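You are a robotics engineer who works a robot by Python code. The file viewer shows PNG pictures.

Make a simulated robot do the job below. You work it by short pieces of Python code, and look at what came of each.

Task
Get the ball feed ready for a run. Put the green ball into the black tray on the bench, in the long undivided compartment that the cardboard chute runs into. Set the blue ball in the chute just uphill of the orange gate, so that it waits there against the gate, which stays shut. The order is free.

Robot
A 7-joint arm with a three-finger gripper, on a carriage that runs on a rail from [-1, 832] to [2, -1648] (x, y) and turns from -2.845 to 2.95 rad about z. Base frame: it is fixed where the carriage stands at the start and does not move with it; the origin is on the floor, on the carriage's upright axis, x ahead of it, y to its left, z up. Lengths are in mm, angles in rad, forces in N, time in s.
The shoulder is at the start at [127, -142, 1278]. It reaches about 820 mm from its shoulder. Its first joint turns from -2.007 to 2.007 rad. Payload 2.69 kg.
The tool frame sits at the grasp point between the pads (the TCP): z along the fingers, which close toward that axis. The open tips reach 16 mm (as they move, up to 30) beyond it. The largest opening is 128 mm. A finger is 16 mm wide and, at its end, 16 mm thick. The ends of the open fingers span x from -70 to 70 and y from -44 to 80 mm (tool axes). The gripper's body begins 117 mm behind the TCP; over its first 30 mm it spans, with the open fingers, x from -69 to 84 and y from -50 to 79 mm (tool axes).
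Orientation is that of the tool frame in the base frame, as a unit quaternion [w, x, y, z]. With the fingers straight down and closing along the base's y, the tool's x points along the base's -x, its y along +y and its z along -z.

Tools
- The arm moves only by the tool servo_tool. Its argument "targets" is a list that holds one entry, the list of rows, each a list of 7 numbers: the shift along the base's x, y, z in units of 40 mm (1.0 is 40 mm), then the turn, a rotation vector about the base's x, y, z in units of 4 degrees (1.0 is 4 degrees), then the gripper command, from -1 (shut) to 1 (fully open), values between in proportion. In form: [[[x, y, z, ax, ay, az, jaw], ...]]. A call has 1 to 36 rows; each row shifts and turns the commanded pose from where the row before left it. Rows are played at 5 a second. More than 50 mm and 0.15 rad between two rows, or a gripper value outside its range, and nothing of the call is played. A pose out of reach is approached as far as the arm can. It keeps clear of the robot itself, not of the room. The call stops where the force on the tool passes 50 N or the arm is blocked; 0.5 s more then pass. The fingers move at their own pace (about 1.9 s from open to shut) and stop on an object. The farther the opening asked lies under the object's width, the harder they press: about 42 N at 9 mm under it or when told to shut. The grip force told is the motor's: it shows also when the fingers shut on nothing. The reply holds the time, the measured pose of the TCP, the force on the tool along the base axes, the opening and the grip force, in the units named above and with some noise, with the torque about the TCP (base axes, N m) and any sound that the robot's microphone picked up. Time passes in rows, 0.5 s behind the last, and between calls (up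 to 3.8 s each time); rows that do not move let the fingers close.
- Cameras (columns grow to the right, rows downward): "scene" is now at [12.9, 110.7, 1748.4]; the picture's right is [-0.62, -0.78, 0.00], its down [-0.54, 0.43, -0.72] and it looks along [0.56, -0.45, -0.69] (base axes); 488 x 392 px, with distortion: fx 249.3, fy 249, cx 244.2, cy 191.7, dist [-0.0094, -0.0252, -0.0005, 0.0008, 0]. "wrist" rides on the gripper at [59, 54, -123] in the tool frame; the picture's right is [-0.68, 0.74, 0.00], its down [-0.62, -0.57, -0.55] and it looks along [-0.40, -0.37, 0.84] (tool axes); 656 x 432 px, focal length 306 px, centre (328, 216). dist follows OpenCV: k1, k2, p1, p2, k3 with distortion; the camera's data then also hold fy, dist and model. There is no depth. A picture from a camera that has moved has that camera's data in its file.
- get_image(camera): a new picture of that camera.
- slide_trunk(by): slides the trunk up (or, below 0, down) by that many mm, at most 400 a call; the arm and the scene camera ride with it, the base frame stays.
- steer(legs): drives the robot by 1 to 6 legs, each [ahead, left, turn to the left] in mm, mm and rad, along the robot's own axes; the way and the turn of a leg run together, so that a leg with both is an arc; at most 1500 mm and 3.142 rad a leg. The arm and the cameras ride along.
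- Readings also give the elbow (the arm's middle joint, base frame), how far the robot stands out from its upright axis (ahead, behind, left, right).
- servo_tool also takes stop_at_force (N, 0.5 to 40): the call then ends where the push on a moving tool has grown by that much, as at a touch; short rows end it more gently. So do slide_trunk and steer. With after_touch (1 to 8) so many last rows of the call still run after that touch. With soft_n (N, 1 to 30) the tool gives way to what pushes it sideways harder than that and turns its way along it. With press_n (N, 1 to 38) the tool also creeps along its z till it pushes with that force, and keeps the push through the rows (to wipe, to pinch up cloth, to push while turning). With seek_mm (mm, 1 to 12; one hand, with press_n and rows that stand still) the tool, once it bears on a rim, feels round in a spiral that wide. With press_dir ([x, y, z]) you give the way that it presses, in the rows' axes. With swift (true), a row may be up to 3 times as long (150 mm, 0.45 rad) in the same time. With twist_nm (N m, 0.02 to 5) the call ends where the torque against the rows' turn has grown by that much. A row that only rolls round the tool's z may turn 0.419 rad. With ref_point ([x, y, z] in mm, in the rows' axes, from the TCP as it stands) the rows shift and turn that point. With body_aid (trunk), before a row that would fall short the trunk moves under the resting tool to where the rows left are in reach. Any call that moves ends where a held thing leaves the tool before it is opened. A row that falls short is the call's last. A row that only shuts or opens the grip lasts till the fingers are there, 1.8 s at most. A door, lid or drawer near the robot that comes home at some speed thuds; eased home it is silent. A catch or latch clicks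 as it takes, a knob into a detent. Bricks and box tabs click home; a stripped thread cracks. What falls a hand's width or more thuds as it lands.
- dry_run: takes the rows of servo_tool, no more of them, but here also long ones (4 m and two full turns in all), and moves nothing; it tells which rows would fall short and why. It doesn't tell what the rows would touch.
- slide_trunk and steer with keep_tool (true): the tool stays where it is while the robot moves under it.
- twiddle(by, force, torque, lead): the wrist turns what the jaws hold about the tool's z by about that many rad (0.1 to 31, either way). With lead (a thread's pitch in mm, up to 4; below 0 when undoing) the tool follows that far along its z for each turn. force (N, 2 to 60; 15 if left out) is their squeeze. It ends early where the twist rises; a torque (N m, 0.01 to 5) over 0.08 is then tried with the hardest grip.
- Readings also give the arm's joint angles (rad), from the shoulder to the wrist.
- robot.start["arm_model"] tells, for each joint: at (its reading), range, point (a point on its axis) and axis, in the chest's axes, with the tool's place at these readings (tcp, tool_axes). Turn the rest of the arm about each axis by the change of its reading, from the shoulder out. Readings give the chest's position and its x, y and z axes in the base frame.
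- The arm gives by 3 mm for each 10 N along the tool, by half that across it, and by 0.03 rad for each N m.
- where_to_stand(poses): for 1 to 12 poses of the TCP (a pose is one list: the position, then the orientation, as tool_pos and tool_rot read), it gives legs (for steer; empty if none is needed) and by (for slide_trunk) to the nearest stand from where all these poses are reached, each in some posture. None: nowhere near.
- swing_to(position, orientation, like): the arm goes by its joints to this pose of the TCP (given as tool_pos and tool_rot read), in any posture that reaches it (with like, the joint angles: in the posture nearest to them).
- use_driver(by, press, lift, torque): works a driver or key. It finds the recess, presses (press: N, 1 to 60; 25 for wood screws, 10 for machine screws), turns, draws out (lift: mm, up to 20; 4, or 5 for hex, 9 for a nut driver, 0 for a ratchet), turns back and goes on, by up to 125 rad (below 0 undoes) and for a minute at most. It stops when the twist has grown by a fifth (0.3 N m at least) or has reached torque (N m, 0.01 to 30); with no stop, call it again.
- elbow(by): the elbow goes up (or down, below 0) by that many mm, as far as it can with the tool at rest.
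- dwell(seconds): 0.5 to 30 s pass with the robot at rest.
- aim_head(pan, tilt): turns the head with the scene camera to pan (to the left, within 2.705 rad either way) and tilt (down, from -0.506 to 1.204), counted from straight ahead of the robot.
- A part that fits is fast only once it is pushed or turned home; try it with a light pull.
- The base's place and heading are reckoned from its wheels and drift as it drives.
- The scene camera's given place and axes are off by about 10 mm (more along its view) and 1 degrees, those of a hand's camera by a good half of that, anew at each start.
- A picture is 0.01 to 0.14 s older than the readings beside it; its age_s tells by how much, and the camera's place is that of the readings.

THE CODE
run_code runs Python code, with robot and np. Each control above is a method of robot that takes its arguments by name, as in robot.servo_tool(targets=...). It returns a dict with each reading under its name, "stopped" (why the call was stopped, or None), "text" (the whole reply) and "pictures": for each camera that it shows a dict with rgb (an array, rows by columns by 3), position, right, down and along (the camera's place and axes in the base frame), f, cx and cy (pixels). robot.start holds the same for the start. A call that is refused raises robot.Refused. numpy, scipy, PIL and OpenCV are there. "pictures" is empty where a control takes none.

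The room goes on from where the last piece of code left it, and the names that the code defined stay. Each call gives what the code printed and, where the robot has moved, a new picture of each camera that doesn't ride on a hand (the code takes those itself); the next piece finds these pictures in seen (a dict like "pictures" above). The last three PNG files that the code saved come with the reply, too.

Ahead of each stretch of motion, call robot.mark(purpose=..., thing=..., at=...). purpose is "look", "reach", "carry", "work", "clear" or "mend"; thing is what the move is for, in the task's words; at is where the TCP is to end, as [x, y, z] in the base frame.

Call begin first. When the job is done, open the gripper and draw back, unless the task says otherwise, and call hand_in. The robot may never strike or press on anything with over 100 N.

Request:
begin()

```text
The code runs in /workdir/runs/start0.
clock: 0.0
tool_pos: [295.5, -312.4, 1390.8]
tool_rot: [0.001, 0.0, 1.0, 0.0]
force: [-0.3, -0.3, 0.6]
torque: [0.0, -0.03, 0.0]
finger_gap: 127.9
finger_force: 0.2
joint angles: [1.133, -0.339, -0.052, 1.412, -0.794, 2.231, -1.588]
elbow: [142.6, -156.9, 1586.5]
trunk travel left (down, up): [-915.0, 75.0]
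robot x, y, heading: [-0.2, -0.2, -0.002]
stands out: [376.0, 219.0, 1042.0, 1858.0]
chest position: [-0.8, 0.3, 1298.6]
chest axes: [[1.0, 0.0, 0.0], [0.0, 1.0, 0.0], [0.0, 0.0, 1.0]]
head pan, tilt: [-0.674, 0.763]
at 0 s; pictures: scene
```

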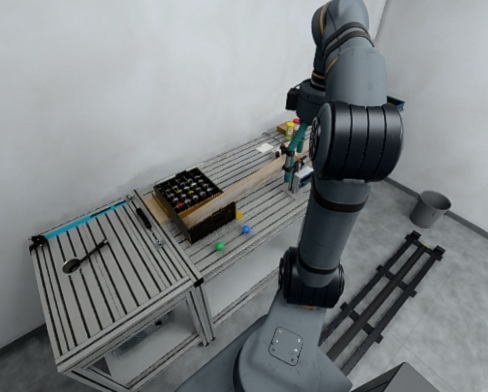

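```python
from PIL import Image
import cv2
print(robot.start.keys())
print(robot.start['arm_model'])
s=robot.get_image(camera='scene'); w=robot.get_image(camera='wrist')
print(s['text']); print(w['text'])
ps=s['pictures']['scene']; pw=w['pictures']['wrist']
print({k:v for k,v in ps.items() if k!='rgb'})
print({k:v for k,v in pw.items() if k!='rgb'})
def save(p,name,box=None,sc=2):
    im=Image.fromarray(np.asarray(p['rgb']).astype(np.uint8))
    if box: im=im.crop(box)
    im=im.resize((int(im.width*sc),int(im.height*sc)),Image.BICUBIC); im.save(name)
save(ps,'s.png',(130,100,340,270),6)
save(pw,'w.png',None,2)
```

```text
dict_keys(['stopped', 'text', 'clock', 'tool_pos', 'tool_rot', 'force', 'torque', 'finger_gap', 'finger_force', 'joint angles', 'elbow', 'trunk travel left (down, up)', 'robot x, y, heading', 'stands out', 'chest position', 'chest axes', 'head pan, tilt', 'pictures', 'arm_model'])
{'at': [1.13237, -0.33912, -0.05306, 1.41145, -0.79482, 2.23105, -1.58808], 'range': [[-1.95477, 1.95477], [-2.35619, 2.35619], [-0.31416, 2.70526], [0.03491, 2.56563], [-2.86234, 2.86234], [-2.86234, 2.86234], [-3.00197, 3.00197]], 'point': [[60.0, 0.0, -100.0], [126.7, -142.2, -20.0], [126.7, -142.2, 0.0], [140.6, -156.3, 288.7], [186.5, -203.0, 338.7], [295.2, -313.4, 372.1], [295.3, -313.4, 302.1]], 'axis': [[0.0, 0.0, -1.0], [0.0, 0.0, -1.0], [0.7126, 0.7015, 0.0], [0.7126, 0.7015, 0.0], [0.6858, -0.6966, 0.2108], [0.8666, -0.0158, -0.4987], [0.0017, 0.0001, -1.0]], 'slides': [False, False, False, False, False, False, False], 'tcp': [295.7, -313.4, 92.1], 'tool_axes': [[-1.0, 0.001, -0.0017], [0.001, 1.0, 0.0001], [0.0017, 0.0001, -1.0]]}
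taken
taken
{'position': array([  12.9,  110.7, 1748.4]), 'right': array([-0.6234, -0.7819,  0.    ]), 'down': array([-0.5405,  0.4309, -0.7226]), 'along': array([ 0.565 , -0.4505, -0.6912]), 'f': 249.3, 'cx': 244.2, 'cy': 191.7, 'fy': 249.0, 'dist': array([-0.0094, -0.0252, -0.0005,  0.0008,  0.    ]), 'model': 'radial', 'age_s': 0.045}
{'position': array([ 236.2, -259.3, 1513.1]), 'right': array([0.6766, 0.7364, 0.0017]), 'down': array([ 0.6151, -0.5663,  0.5487]), 'along': array([ 0.405 , -0.3701, -0.836 ]), 'f': 305.6, 'cx': 328.0, 'cy': 216.0, 'age_s': 0.038}
at 0 s; pictures: s.png, w.png
```

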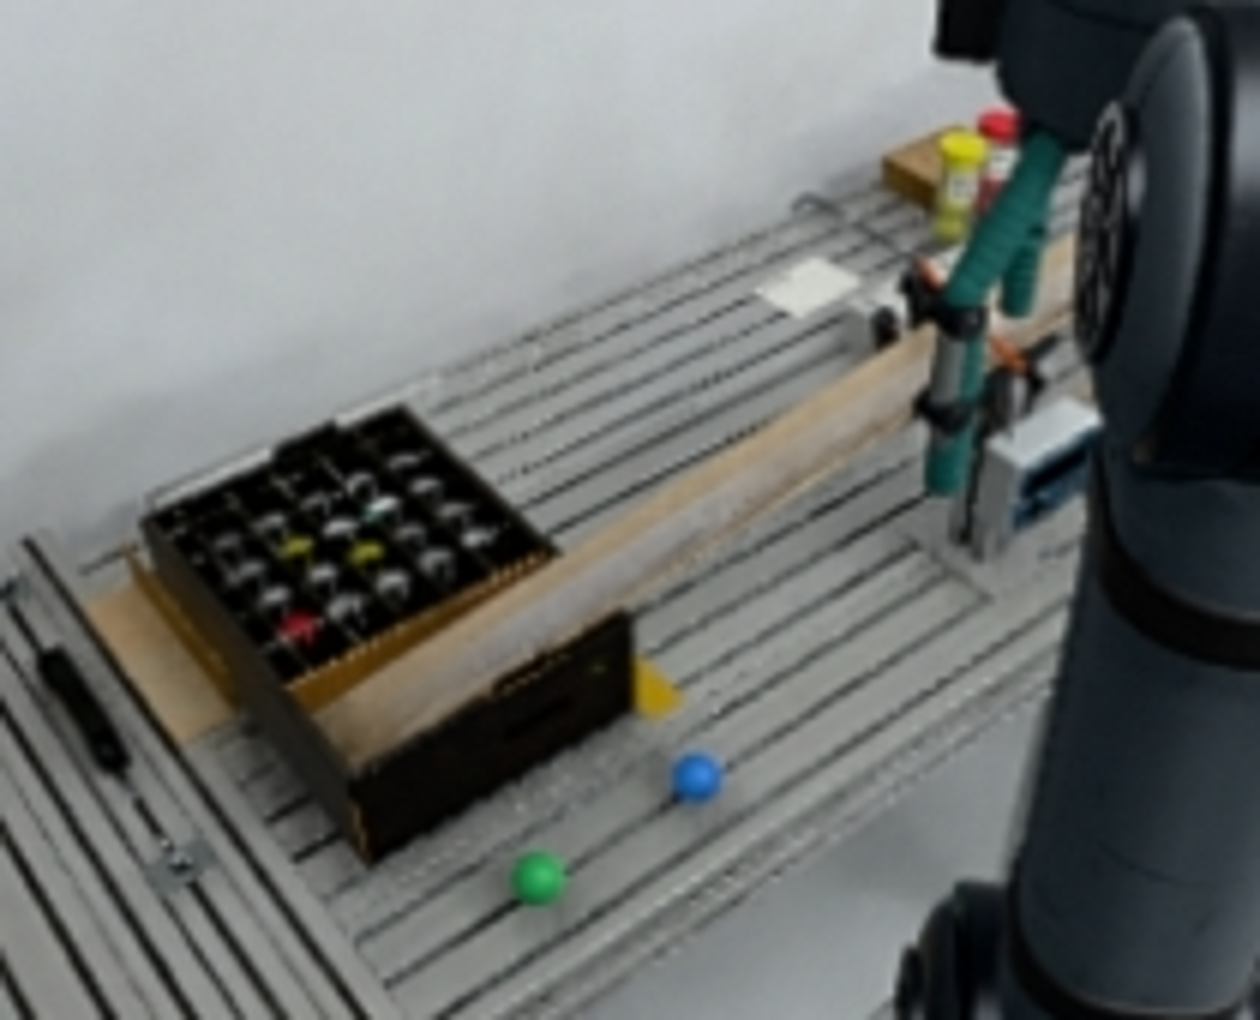

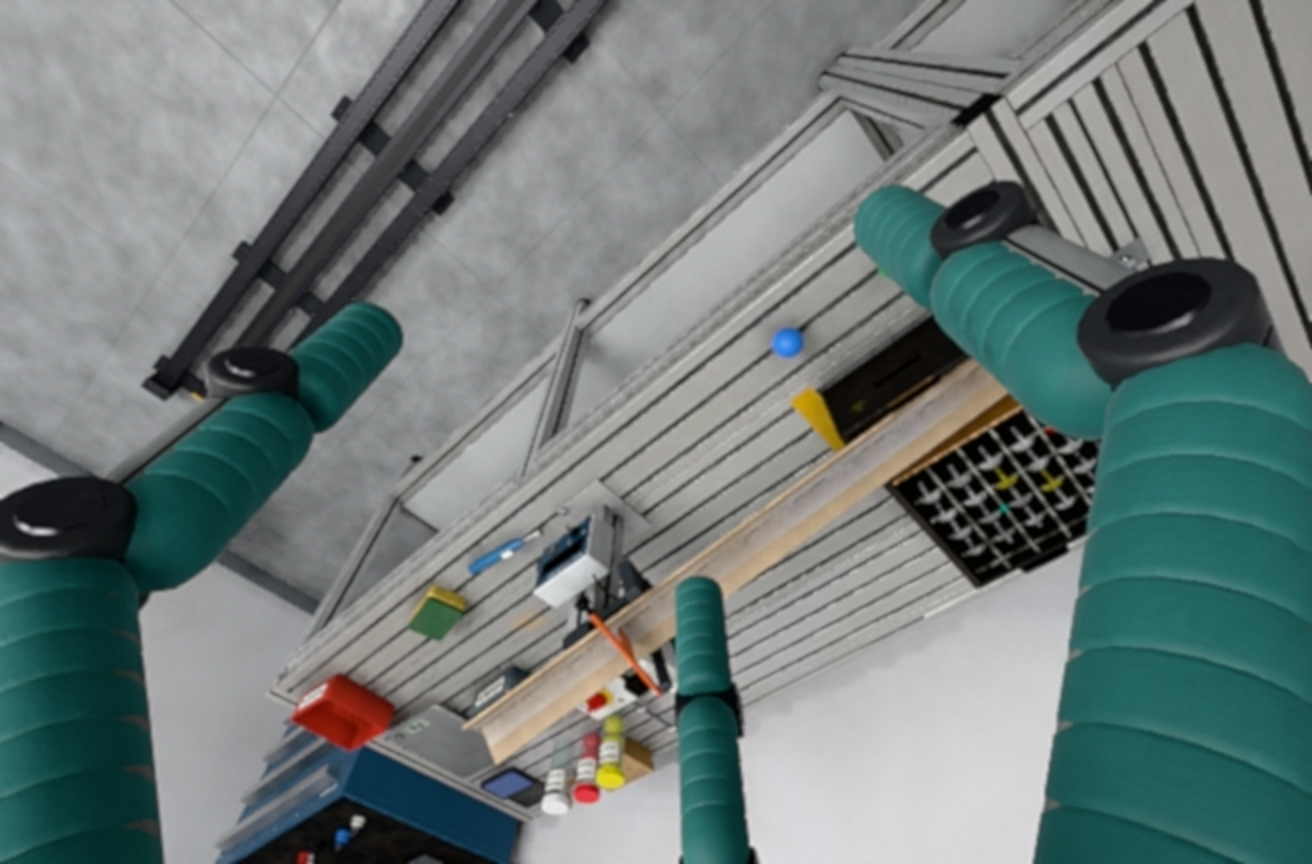

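```python
def ray(p,u,v):
    fy=p.get('fy',p['f'])
    if 'dist' in p and p['dist'] is not None:
        K=np.array([[p['f'],0,p['cx']],[0,fy,p['cy']],[0,0,1.]])
        x,y=cv2.undistortPoints(np.array([[[u,v]]],float),K,np.array(p['dist'],float))[0,0]
    else: x,y=(u-p['cx'])/p['f'],(v-p['cy'])/fy
    d=x*np.array(p['right'])+y*np.array(p['down'])+np.array(p['along'])
    return np.array(p['position'],float),d/np.linalg.norm(d)
def proj(p,X):
    X=np.atleast_2d(X).astype(float)-p['position']
    c=np.c_[X@p['right'],X@p['down'],X@p['along']]
    fy=p.get('fy',p['f'])
    K=np.array([[p['f'],0,p['cx']],[0,fy,p['cy']],[0,0,1.]])
    D=np.array(p.get('dist',np.zeros(5)),float)
    return cv2.projectPoints(c,np.zeros(3),np.zeros(3),K,D)[0][:,0]
def tri(*obs):
    A=np.zeros((3,3));b=np.zeros(3);R=[]
    for p,u,v in obs:
        o,d=ray(p,u,v);M=np.eye(3)-np.outer(d,d);A+=M;b+=M@o;R.append((o,M))
    X=np.linalg.solve(A,b)
    return X.round(1),[round(float(np.linalg.norm(M@(X-o))),1) for o,M in R]
def onz(p,u,v,z):
    o,d=ray(p,u,v);return (o+d*(z-o[2])/d[2]).round(1)
def avg(cam,n=8):
    L=[robot.get_image(camera=cam)['pictures'][cam] for i in range(n)]
    p=dict(L[-1]);p['rgb']=np.mean([np.asarray(l['rgb'],float) for l in L],0).round().astype(np.uint8)
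    for k in ['position','right','down','along']: p[k]=np.mean([l[k] for l in L],0)
    return p
from PIL import ImageDraw
def crop(p,name,box,sc,grid=10,gamma=1.0,pts=None):
    a=np.asarray(p['rgb']).astype(float)
    a=(255*(a/255)**gamma).astype(np.uint8)
    im=Image.fromarray(a).crop(box); im=im.resize((im.width*sc,im.height*sc),Image.BICUBIC)
    d=ImageDraw.Draw(im)
    for x in range(box[0],box[2]):
        if x%grid==0:
            X=(x-box[0]+.5)*sc; d.line([(X,0),(X,8)],fill=(255,0,0)); d.text((X+2,8),str(x),fill=(255,0,0))
    for y in range(box[1],box[3]):
        if y%grid==0:
            Y=(y-box[1]+.5)*sc; d.line([(0,Y),(8,Y)],fill=(255,0,0)); d.text((10,Y-4),str(y),fill=(255,0,0))
    if pts is not None:
        for u,v in pts:
            X=(u-box[0]+.5)*sc;Y=(v-box[1]+.5)*sc; d.ellipse([X-2,Y-2,X+2,Y+2],outline=(255,0,255))
    im.save(name)
ps=avg('scene');pw=avg('wrist')
print('blue',tri((ps,245.7,229),(pw,393.5,171)))
print('tray corner',tri((ps,197,167.3),(pw,488,294)))
print('tray corner2',tri((ps,222,191.5),(pw,444.5,243)))
crop(pw,'w1.png',(220,220,380,410),6)
crop(pw,'w2.png',(380,110,560,310),6,gamma=0.7)
crop(ps,'s.png',(145,155,265,255),10,gamma=0.6)
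```

```text
blue (array([ 600.8, -363.6,  777.3]), [4.0, 4.0])
tray corner (array([1046. , -372.4,  888.5]), [8.4, 8.4])
tray corner2 (array([ 800.8, -369.9,  882.9]), [7.3, 7.3])
at 0 s; pictures: w1.png, w2.png, s.png
```

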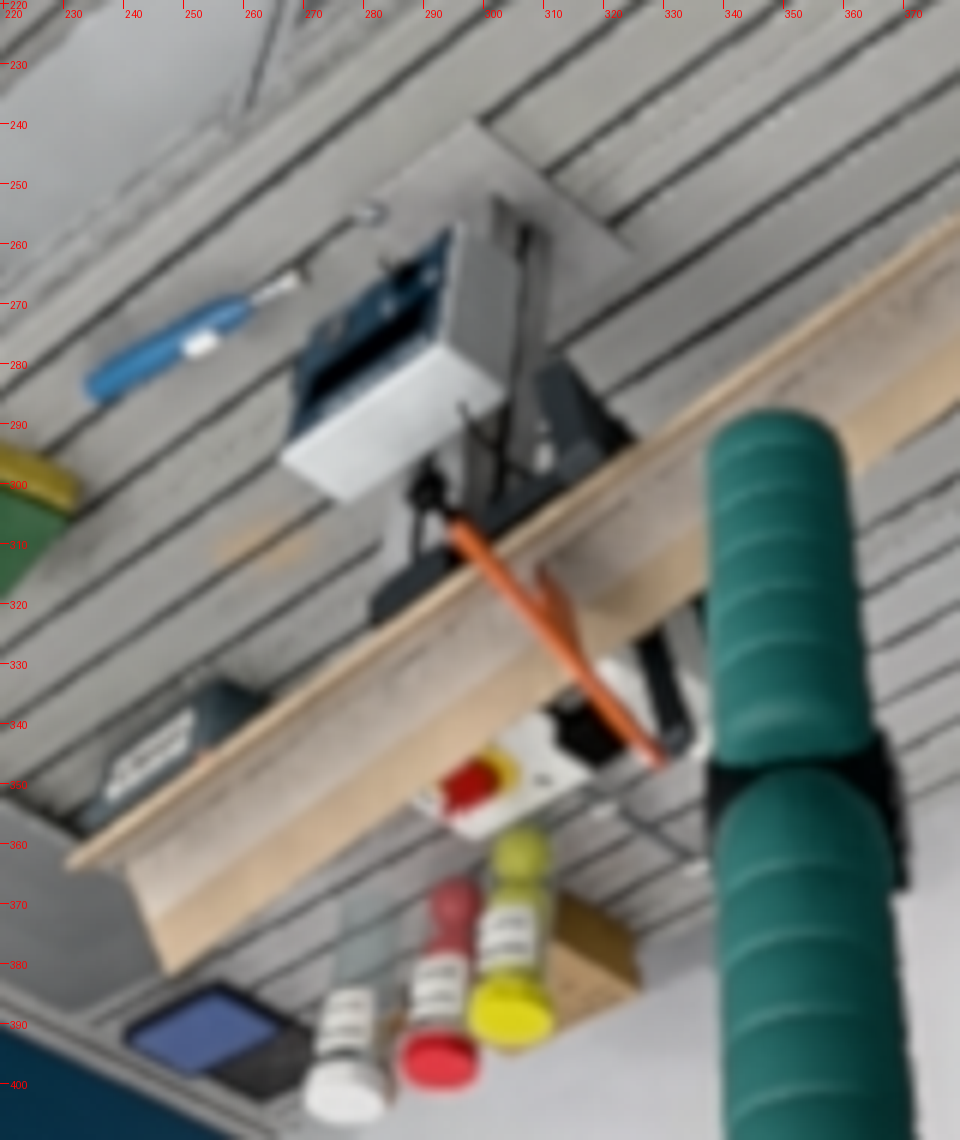

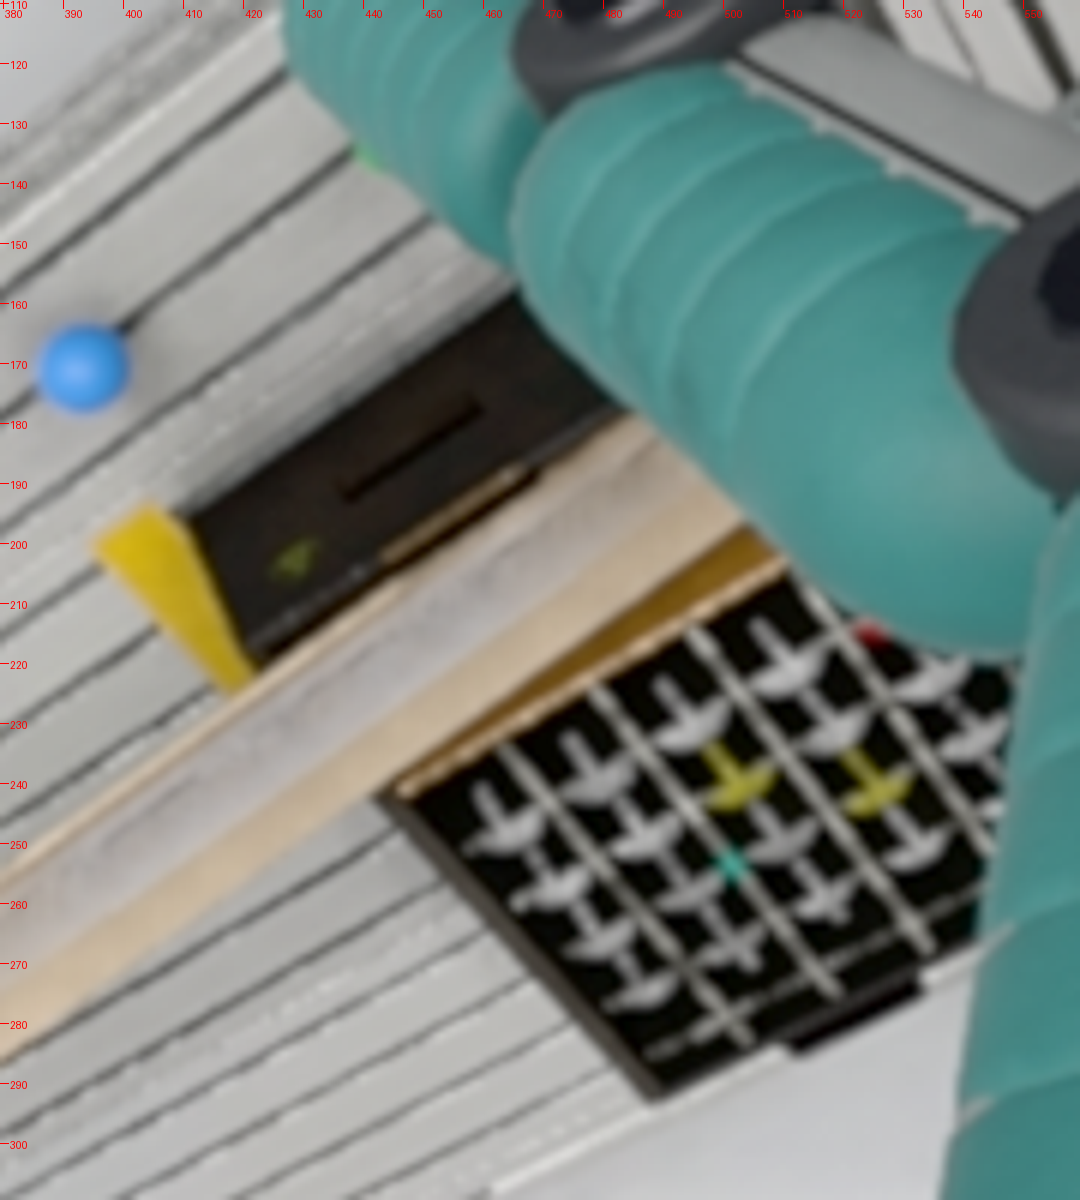

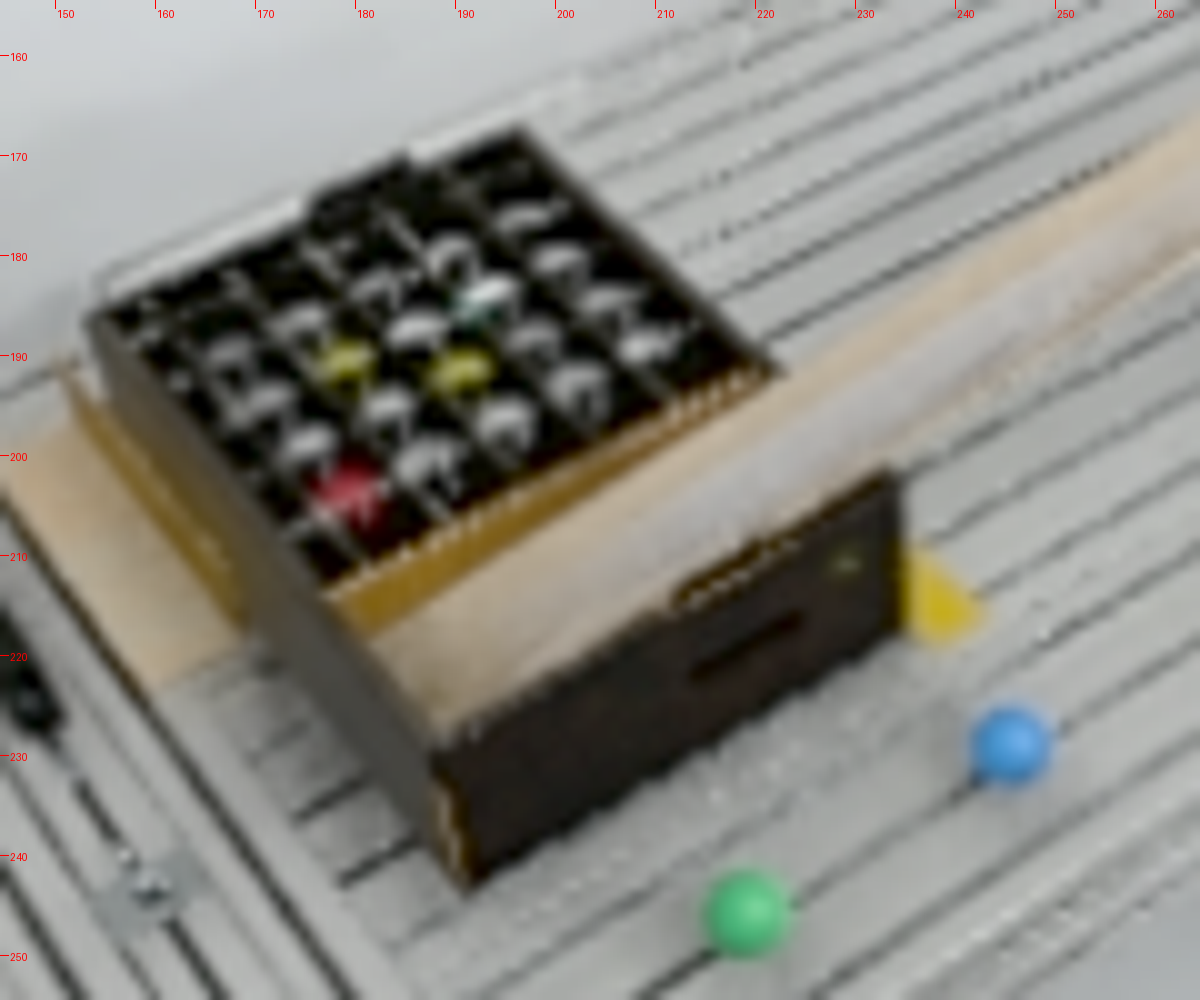

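```python
crop(ps,'s.png',(255,115,325,205),12)
print('gate near',tri((ps,300.5,161),(pw,295,307)))
print('gate far',tri((ps,283.5,144),(pw,329,346)))
print('box corner',tri((ps,298.5,178),(pw,293,277)))
print('tray near top',tri((ps,233.5,201.5),(pw,420,217)))
print('tray near bottom',tri((ps,234.5,217),(pw,411,196)))
print('plate corner',tri((ps,295,199),(pw,298.5,239)))
print('green',onz(ps,219,245.7,777))
print('blue',onz(ps,245.6,229,777),onz(pw,393.3,170.7,777))
for uv in [(188,229),(177,214),(233.5,201.5),(222,191),(153,186)]: print(uv,onz(ps,*uv,880))
print(onz(ps,191,243.5,758))
print(robot.get_image(camera='scene').keys())
```

```text
gate near (array([ 604.9, -705.5, 1026.8]), [3.0, 3.0])
gate far (array([ 719.1, -700. , 1071. ]), [5.4, 5.4])
box corner (array([ 644. , -774.3,  853.8]), [0.7, 0.7])
tray near top (array([ 703.8, -374.1,  875.8]), [0.6, 0.6])
tray near bottom (array([ 704.3, -373.9,  764. ]), [2.9, 2.9])
plate corner (array([ 601.9, -720. ,  756.9]), [1.5, 1.5])
green [ 597.9 -207.5  777. ]
blue [ 596.7 -363.5  777. ] [ 604.2 -362.7  777. ]
(188, 229) [ 691.3 -116.6  880. ]
(177, 214) [ 799.5 -119.8  880. ]
(233.5, 201.5) [ 701.3 -371.9  880. ]
(222, 191) [ 796.7 -370.7  880. ]
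(153, 186) [1050.4 -112.7  880. ]
[ 701.9 -117.   758. ]
dict_keys(['stopped', 'text', 'taken', 'pictures'])
at 0 s; pictures: s.png
```

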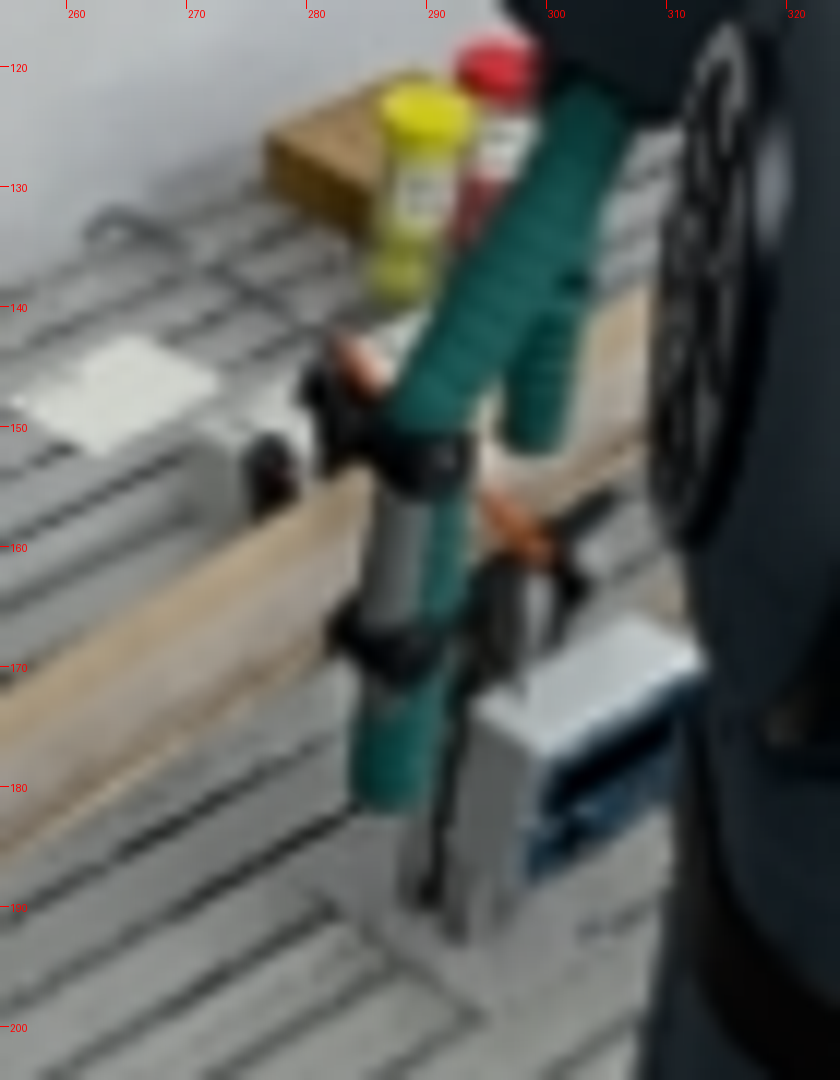

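```python
from scipy.spatial.transform import Rotation as Rot, Slerp
def q2R(q): return Rot.from_quat([q[1],q[2],q[3],q[0]])
def R2q(R): x,y,z,w=R.as_quat(); return [float(w),float(x),float(y),float(z)]
R0=q2R([0,0,1,0])
def ori(yaw,tilt=0,ty=0): return Rot.from_euler('y',ty,degrees=True)*Rot.from_euler('x',tilt,degrees=True)*Rot.from_euler('z',yaw,degrees=True)*R0
print(ori(-60,20).as_matrix().round(2))
def onx(p,u,v,x):
    o,d=ray(p,u,v);return (o+d*(x-o[0])/d[0]).round(1)
print('gate mid',onx(pw,312,326,750),'V at gate',onx(pw,309,313,750),'V top end',onx(pw,240,363,750))
P=[[600,-207,795]+R2q(ori(-60)),[750,-160,870]+R2q(ori(-60,15)),[750,-180,980]+R2q(ori(-60,15)),[600,-363,795]+R2q(ori(-60)),[750,-860,980]+R2q(ori(-60,15)),[750,-890,1080]+R2q(ori(-60,15))]
print(robot.where_to_stand(poses=P)['text'])
print(robot.where_to_stand(poses=P[:4])['text'])
print(robot.where_to_stand(poses=P[3:])['text'])
```

```text
[[-0.5   0.87  0.  ]
 [ 0.81  0.47  0.34]
 [ 0.3   0.17 -0.94]]
gate mid [ 750.  -791.8  957.9] V at gate [ 750.  -807.6  903.8] V top end [  750.  -1127.    931.8]
legs: None
by: None
legs: None
by: None
legs: None
by: None
at 0 s; pictures: scene
```

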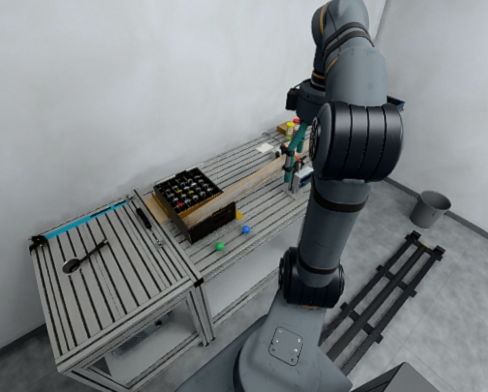

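```python
from scipy.optimize import least_squares
AM=robot.start['arm_model']
at=np.array(AM['at']);PT=np.array(AM['point']);AX=np.array(AM['axis']);AX/=np.linalg.norm(AX,axis=1)[:,None];RG=np.array(AM['range'])
def fk(q):
    R=np.eye(3);t=np.zeros(3);pts=[]
    for i in range(7):
        pts.append(R@PT[i]+t)
        Ri=Rot.from_rotvec(AX[i]*(q[i]-at[i])).as_matrix()
        t=t+R@(PT[i]-Ri@PT[i]);R=R@Ri
    return R@np.array(AM['tcp'])+t,R@np.array(AM['tool_axes']).T,np.array(pts)
def ik(p,R,chest,q0):
    def f(q):
        t,M,_=fk(q)
        return np.r_[t+chest-p,300*(Rot.from_matrix(M)*R.inv()).as_rotvec(),1.0*(q-q0)]
    r=least_squares(f,np.clip(q0,RG[:,0]+.01,RG[:,1]-.01),bounds=(RG[:,0],RG[:,1]))
    return r.x,np.linalg.norm(r.fun[:6])
print(np.linalg.norm(PT[3]-PT[2]),np.linalg.norm(PT[5]-PT[3]))
for ty in (-15,-25):
  for cy in (0,-200,-450,-650):
    for cz in (1298,1100):
        q=at.copy();out=[]
        for p,R in [([600,-207,795],ori(-60,0,ty/2)),([750,-160,870],ori(-60,10,ty)),([600,-363,795],ori(-60,0,ty/2)),([750,-850,960],ori(-60,10,ty))]:
            q,e=ik(np.array(p),R,np.array([0,cy,cz]),q);out.append((round(e),round(q[3],2)))
        print(ty,cy,cz,out)
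```

```text
289.3781436114345 235.66317064827928
-15 0 1298 [(0, np.float64(1.37)), (0, np.float64(0.51)), (0, np.float64(0.64)), (316, np.float64(0.27))]
-15 0 1100 [(0, np.float64(1.73)), (0, np.float64(0.91)), (0, np.float64(1.24)), (311, np.float64(0.27))]
-15 -200 1298 [(0, np.float64(1.55)), (0, np.float64(0.98)), (0, np.float64(1.35)), (192, np.float64(0.27))]
-15 -200 1100 [(0, np.float64(1.18)), (0, np.float64(0.73)), (0, np.float64(1.27)), (192, np.float64(0.27))]
-15 -450 1298 [(0, np.float64(0.44)), (6, np.float64(0.27)), (0, np.float64(1.5)), (64, np.float64(0.27))]
-15 -450 1100 [(0, np.float64(0.65)), (0, np.float64(0.38)), (0, np.float64(1.31)), (70, np.float64(0.27))]
-15 -650 1298 [(28, np.float64(0.27)), (80, np.float64(0.27)), (0, np.float64(1.09)), (0, np.float64(0.63))]
-15 -650 1100 [(0, np.float64(0.37)), (59, np.float64(0.27)), (0, np.float64(1.47)), (0, np.float64(0.34))]
-25 0 1298 [(0, np.float64(1.37)), (0, np.float64(0.98)), (0, np.float64(0.81)), (302, np.float64(0.27))]
-25 0 1100 [(0, np.float64(1.88)), (0, np.float64(1.33)), (0, np.float64(1.39)), (294, np.float64(0.27))]
-25 -200 1298 [(0, np.float64(1.49)), (0, np.float64(1.17)), (0, np.float64(1.41)), (174, np.float64(0.27))]
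-25 -200 1100 [(0, np.float64(2.07)), (0, np.float64(1.58)), (0, np.float64(1.93)), (170, np.float64(0.27))]
-25 -450 1298 [(0, np.float64(1.4)), (10, np.float64(0.95)), (0, np.float64(1.29)), (40, np.float64(0.27))]
-25 -450 1100 [(0, np.float64(0.5)), (0, np.float64(0.34)), (0, np.float64(1.0)), (41, np.float64(0.27))]
-25 -650 1298 [(17, np.float64(0.27)), (58, np.float64(0.27)), (0, np.float64(1.16)), (0, np.float64(0.75))]
-25 -650 1100 [(0, np.float64(0.34)), (32, np.float64(0.27)), (0, np.float64(1.58)), (0, np.float64(1.0))]
at 0 s; pictures: none, as the robot has not moved
```

```python
from scipy.interpolate import PchipInterpolator
st={'p':np.array(robot.start['tool_pos'],float),'R':q2R(robot.start['tool_rot']),'g':128.}
def upd(r):
    st['p']=np.array(r['tool_pos'],float);st['R']=q2R(r['tool_rot']);st['r']=r
def brief(r):
    print({k:r[k] for k in ['stopped','clock','tool_pos','tool_rot','force','finger_gap','finger_force','joint angles','chest position'] if k in r})
    for l in r['text'].split('\n'):
        if l.split(':')[0] not in ['clock','tool_pos','tool_rot','force','torque','finger_gap','finger_force','joint angles','elbow','trunk travel left (down, up)','robot x, y, heading','stands out','chest position','chest axes','head pan, tilt']: print('  >',l)
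def plan(W,v=38,w=0.12,ease=True,nmin=3):
    Ps=[st['p']]+[np.array(x[0],float) for x in W];Rs=[st['R']]+[x[1] for x in W];G=[st['g']]+[x[2] for x in W]
    s=[0]
    for i in range(1,len(Ps)): s.append(s[-1]+max(np.linalg.norm(Ps[i]-Ps[i-1])/v,(Rs[i]*Rs[i-1].inv()).magnitude()/w,1e-2))
    s=np.array(s);fp=PchipInterpolator(s,np.array(Ps));fr=Slerp(s,Rot.concatenate(Rs))
    n=max(nmin,int(np.ceil(s[-1]))+(3 if ease else 0))
    wt=np.ones(n)
    if ease: wt=np.minimum(1,np.minimum((np.arange(n)+1)/3.5,(n-np.arange(n))/4))
    u=np.clip(np.r_[0,np.cumsum(wt)]/wt.sum()*s[-1],0,s[-1])
    rows=[]
    for a,b in zip(u[:-1],u[1:]):
        rows.append([float(x) for x in np.r_[(fp(b)-fp(a))/40,np.degrees((fr(b)*fr(a).inv()).as_rotvec())/4,np.interp(b,s,G)/64-1]])
    return rows
def go(W,v=38,w=0.12,hold=0,ease=True,**kw):
    rows=plan(W,v,w,ease); rows+=[[0]*6+[rows[-1][6]]]*hold
    r=robot.servo_tool(targets=[rows],**kw);upd(r);st['g']=W[-1][2];brief(r)
    print('err',(st['p']-W[-1][0]).round(1),np.degrees((st['R']*W[-1][1].inv()).as_rotvec()).round(1));return r
robot.mark(purpose='reach',thing='green ball',at=[600,-207,796])
r=robot.slide_trunk(by=-150);upd(r);brief(r)
W=[([585,-210,1010],ori(-90,0,-15),76)]
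rows=plan(W);print(len(rows))
d=robot.dry_run(targets=[rows]);print(d['text'])
ps1=avg('scene');pw1=avg('wrist');save(pw1,'w.png')
```

```text
{'stopped': None, 'clock': 2.3, 'tool_pos': [295.2, -313.2, 1240.6], 'tool_rot': [0.001, 0.0, 1.0, 0.0], 'force': [0.2, 0.3, 1.0], 'finger_gap': 127.9, 'finger_force': 0.0, 'joint angles': [1.136, -0.344, -0.052, 1.412, -0.794, 2.229, -1.587], 'chest position': [0.1, 0.0, 1149.2]}
17
every row is in reach
at 2 s; pictures: scene, w.png
```

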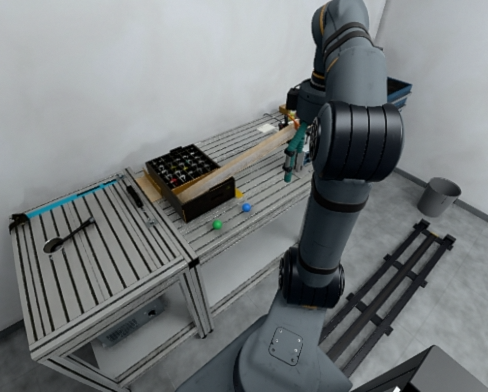

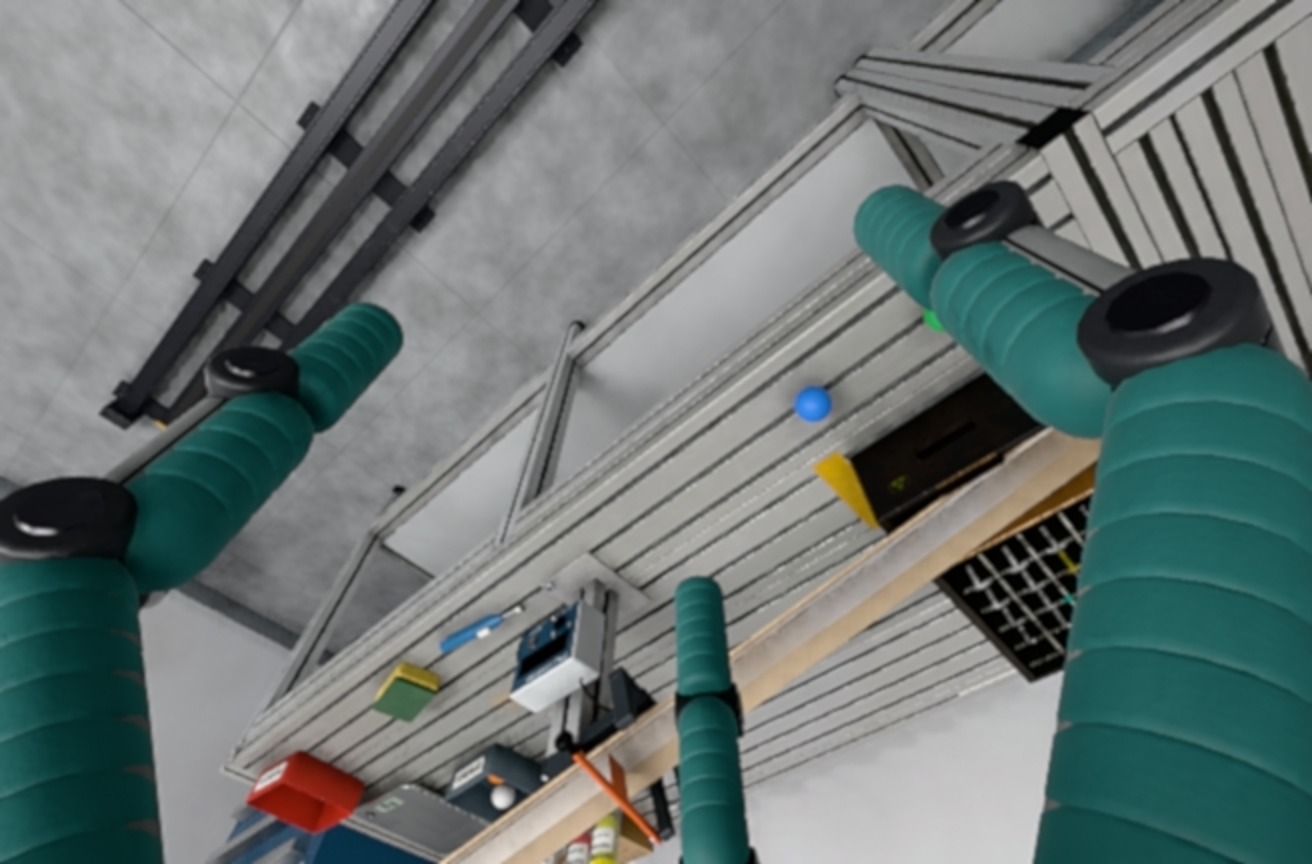

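```python
print('gate near',tri((pw1,288.5,379),(pw,295,307)))
print('gate far',tri((pw1,328.5,420),(pw,329,346)))
print('gate tip',tri((pw1,305,378),(pw,309,313)))
print('blue',tri((pw1,406,201.5),(pw,393.3,170.7)))
r=go(W)
ps2=avg('scene');pw2=avg('wrist');save(pw2,'w.png');crop(ps2,'s.png',(130,90,370,260),5)
```

```text
gate near (array([ 558. , -642.9, 1094.4]), [1.7, 1.7])
gate far (array([ 686.4, -669.4, 1107.3]), [0.4, 0.4])
gate tip (array([ 619.6, -667.9, 1058.7]), [0.4, 0.4])
blue (array([ 574.9, -355. ,  835.2]), [0.5, 0.5])
{'stopped': None, 'clock': 6.2, 'tool_pos': [585.5, -208.9, 1009.5], 'tool_rot': [0.092, 0.703, 0.699, 0.094], 'force': [0.0, 0.7, 0.0], 'finger_gap': 76.2, 'finger_force': 0.0, 'joint angles': [0.361, 0.103, 0.389, 1.871, -0.007, 0.763, 0.775], 'chest position': [-0.1, -0.3, 1149.3]}
  > joints allow a turn about the tool's z of: [2.443, -4.014]
err [ 0.5  1.1 -0.5] [ 0.2 -0.1 -0.3]
at 6 s; pictures: scene, w.png, s.png
```

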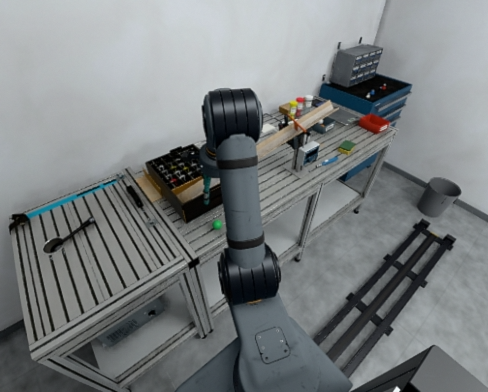

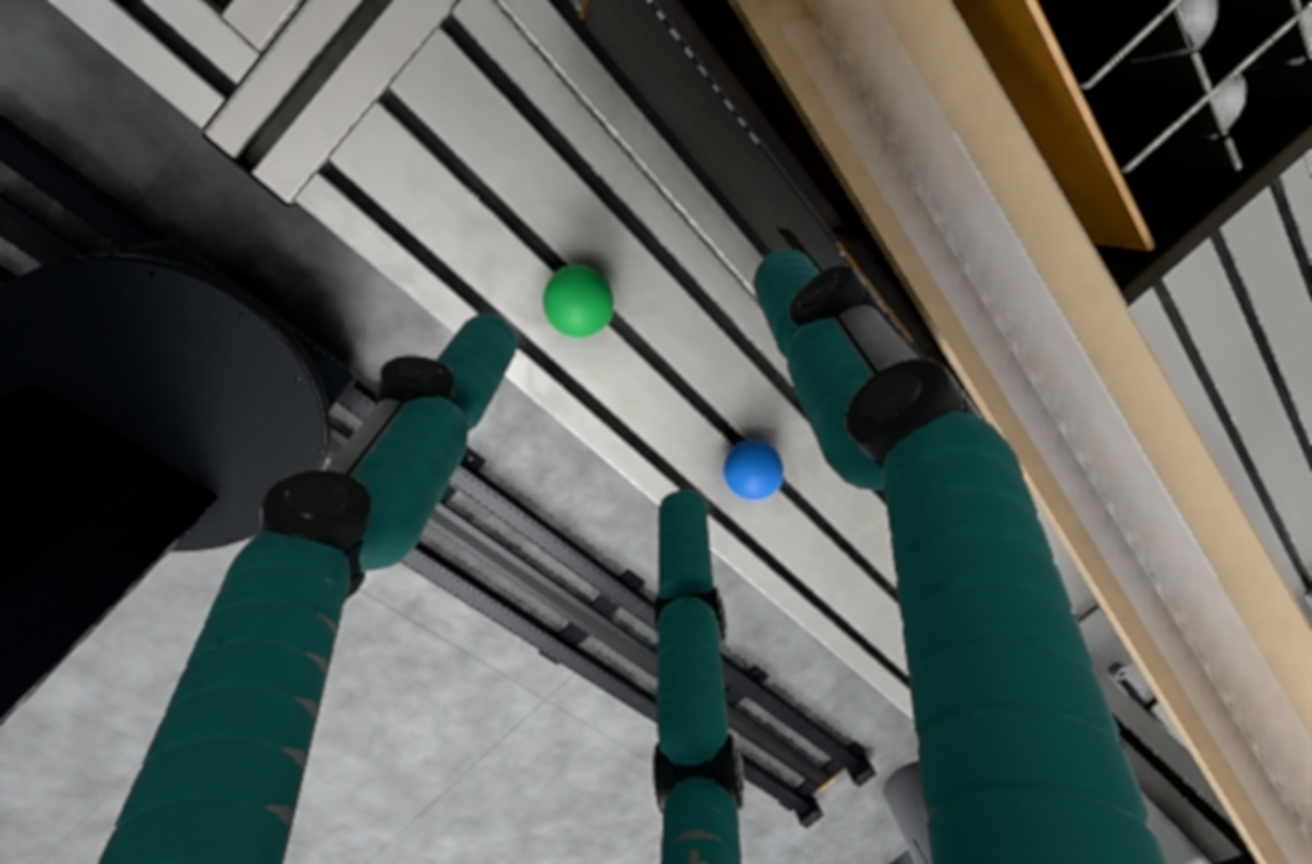

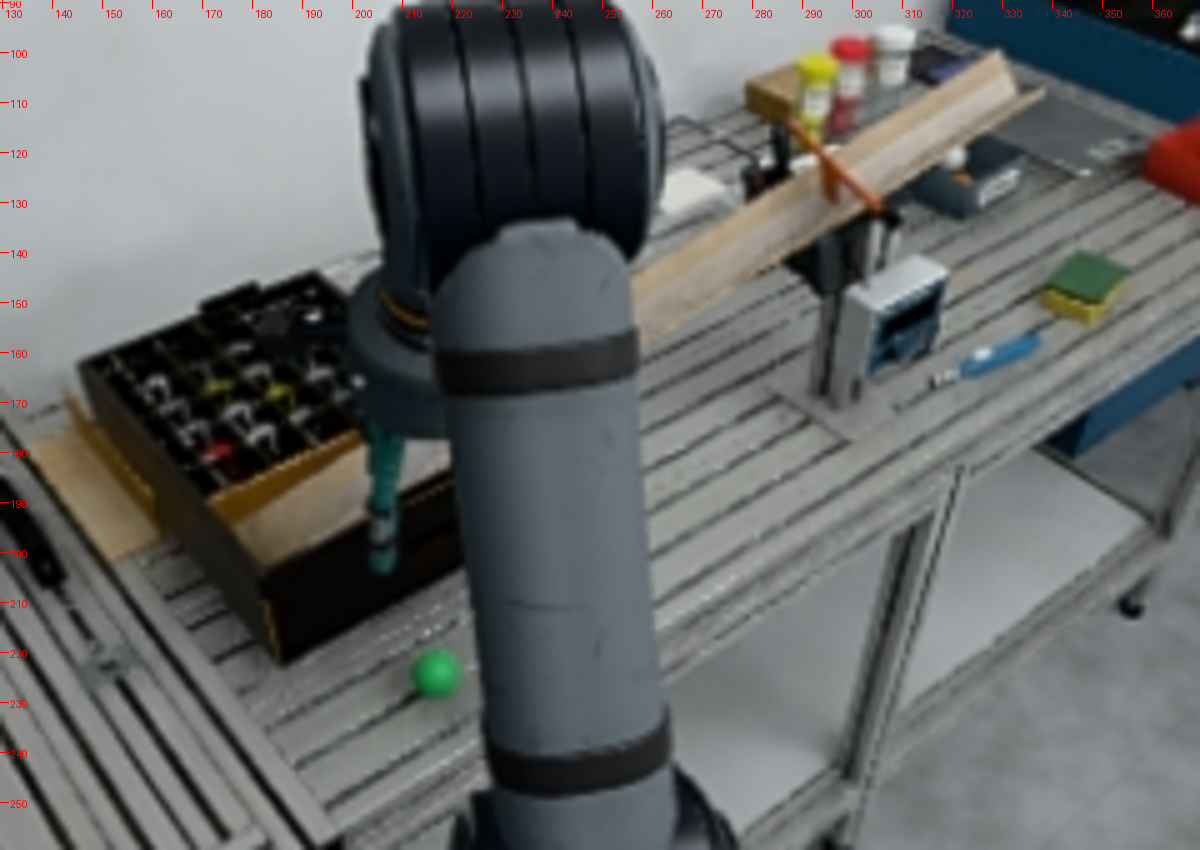

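```python
from scipy import ndimage as ndi
def ballfit(p,col,uv,rmax=None):
    a=np.asarray(p['rgb'],float)
    f=(a[...,1]-(a[...,0]+a[...,2])/2) if col=='g' else (a[...,2]-a[...,0])
    f=ndi.gaussian_filter(f,0.5)
    v0=f[int(uv[1]),int(uv[0])]
    lab,n=ndi.label(f>v0*0.45);m=ndi.binary_fill_holes(lab==lab[int(uv[1]),int(uv[0])])
    cy,cx=ndi.center_of_mass(m);r0=np.sqrt(m.sum()/np.pi)
    E=[]
    for t in np.linspace(0,2*np.pi,90,endpoint=False):
        rr=np.arange(r0*.7,r0*1.35,.05)
        pr=ndi.map_coordinates(f,[cy+rr*np.sin(t),cx+rr*np.cos(t)],order=3)
        k=np.argmin(np.gradient(pr));E.append([cx+rr[k]*np.cos(t),cy+rr[k]*np.sin(t)])
    D=np.array([ray(p,*e)[1] for e in E])
    def res(x): return np.arccos(np.clip(D@ray(p,x[0],x[1])[1],-1,1))*p['f']-x[2]
    s=least_squares(res,[cx,cy,r0],loss='soft_l1',f_scale=.2,diff_step=1e-4)
    ang=s.x[2]/p['f'];o,d=ray(p,*s.x[:2])
    return s.x[:2].round(2),ang,(o+d*20/np.sin(ang)).round(1)
B={}
for nm,p,c,uv in [('ps',ps,'g',(219,246)),('ps',ps,'b',(245,229)),('ps1',ps1,'g',(217,224)),('ps1',ps1,'b',(246,207)),('pw',pw,'b',(393,171)),('pw1',pw1,'b',(406,201)),('pw2',pw2,'g',(289,150)),('pw2',pw2,'b',(376,234))]:
    B[nm,c]=ballfit(p,c,uv);print(nm,c,B[nm,c])
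print(tri((pw,*B['pw','b'][0]),(pw1,*B['pw1','b'][0]),(pw2,*B['pw2','b'][0])))
print(tri((ps,*B['ps','b'][0]),(ps1,*B['ps1','b'][0]),(pw2,*B['pw2','b'][0])))
print(tri((ps,*B['ps','g'][0]),(ps1,*B['ps1','g'][0]),(pw2,*B['pw2','g'][0])))
for p in (pw,pw1,pw2,ps,ps1): print({k:v for k,v in p.items() if k in('position','right','down','along')})
```

```text
ps g (array([219.44, 245.84]), np.float64(0.0152398046859756), array([ 663. , -245.3,  665.4]))
ps b (array([245.75, 229.04]), np.float64(0.01447343977444434), array([ 668.9, -423.3,  655.6]))
ps1 g (array([217.04, 224.2 ]), np.float64(0.016963399556032956), array([ 666.6, -248.4,  685.6]))
ps1 b (array([246.06, 207.04]), np.float64(0.01602121928999911), array([ 669.6, -424.8,  682. ]))
pw b (array([393.25, 171.02]), np.float64(0.02261769871151004), array([ 629.1, -370.2,  728.6]))
pw1 b (array([405.88, 201.7 ]), np.float64(0.027322945549328386), array([ 626.5, -370.8,  754.3]))
pw2 g (array([288.8 , 150.67]), np.float64(0.05500951984375562), array([ 577.9, -215. ,  786.6]))
pw2 b (array([376.2 , 234.85]), np.float64(0.04714666606024326), array([ 577.3, -379.1,  787.2]))
(array([ 581.2, -356.8,  824.1]), [0.1, 1.4, 1.3])
(array([ 578.6, -353.3,  811. ]), [5.6, 3.4, 8.9])
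(array([ 581. , -204.8,  803.3]), [4.5, 3.0, 7.2])
{'position': array([ 236.2, -259.3, 1513.1]), 'right': array([0.6766, 0.7364, 0.0017]), 'down': array([ 0.6151, -0.5663,  0.5487]), 'along': array([ 0.405 , -0.3701, -0.836 ])}
{'position': array([ 237.9, -258.8, 1364.6]), 'right': array([0.6769, 0.736 , 0.    ]), 'down': array([ 0.615 , -0.5655,  0.5495]), 'along': array([ 0.4046, -0.372 , -0.8354])}
{'position': array([ 609.1, -150.2, 1143.2]), 'right': array([ 0.7086, -0.6799,  0.1885]), 'down': array([-0.6905, -0.6133,  0.3836]), 'along': array([-0.1452, -0.4019, -0.9041])}
{'position': array([  12.9,  110.7, 1748.4]), 'right': array([-0.6234, -0.7819,  0.    ]), 'down': array([-0.5405,  0.4309, -0.7226]), 'along': array([ 0.565 , -0.4505, -0.6912])}
{'position': array([  12.8,  110.7, 1598.7]), 'right': array([-0.6234, -0.7819,  0.    ]), 'down': array([-0.5404,  0.4309, -0.7227]), 'along': array([ 0.5651, -0.4505, -0.6912])}
at 6 s; pictures: none, as the robot has not moved
```

```python
def intool(p,r):
    R=q2R(r['tool_rot']).as_matrix();q=dict(p)
    q['position']=R.T@(p['position']-np.array(r['tool_pos']))
    for k in('right','down','along'):q[k]=R.T@p[k]
    return q
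r2=st['r']
t0=intool(pw,robot.start);t2=intool(pw2,r2)
for t in(t0,t2):print({k:np.round(v,4) for k,v in t.items() if k in('position','right','down','along')})
def sph(p,c,r,n=40):
    d=c-p['position'];L=np.linalg.norm(d);d=d/L
    a=np.cross(d,[1,0,0.3]);a/=np.linalg.norm(a);b=np.cross(d,a);an=np.arcsin(r/L)
    return proj(p,[p['position']+L*(d*np.cos(an)+np.sin(an)*(a*np.cos(t)+b*np.sin(t))) for t in np.linspace(0,2*np.pi,n)])
def tips(gap,z): return [np.array([(gap/2+8)*np.cos(a),(gap/2+8)*np.sin(a),z]) for a in np.radians([90,210,330])]
crop(t0,'w1.png',(100,70,540,380),3,20,pts=np.vstack([sph(t0,c,8) for c in tips(128,8)]))
crop(t2,'w2.png',(170,100,460,330),5,20,pts=np.vstack([sph(t2,c,8) for c in tips(76,19)]))
```

```text
{'position': array([  59.0553,   53.1   , -122.4184]), 'right': array([-6.766e-01,  7.364e-01, -3.000e-04]), 'down': array([-0.6162, -0.5663, -0.5475]), 'along': array([-0.4033, -0.3701,  0.8368])}
{'position': array([  59.2967,   57.2926, -122.7998]), 'right': array([-0.6755,  0.7373,  0.0014]), 'down': array([-0.6155, -0.5629, -0.5516]), 'along': array([-0.4059, -0.3735,  0.8341])}
at 6 s; pictures: w1.png, w2.png
```

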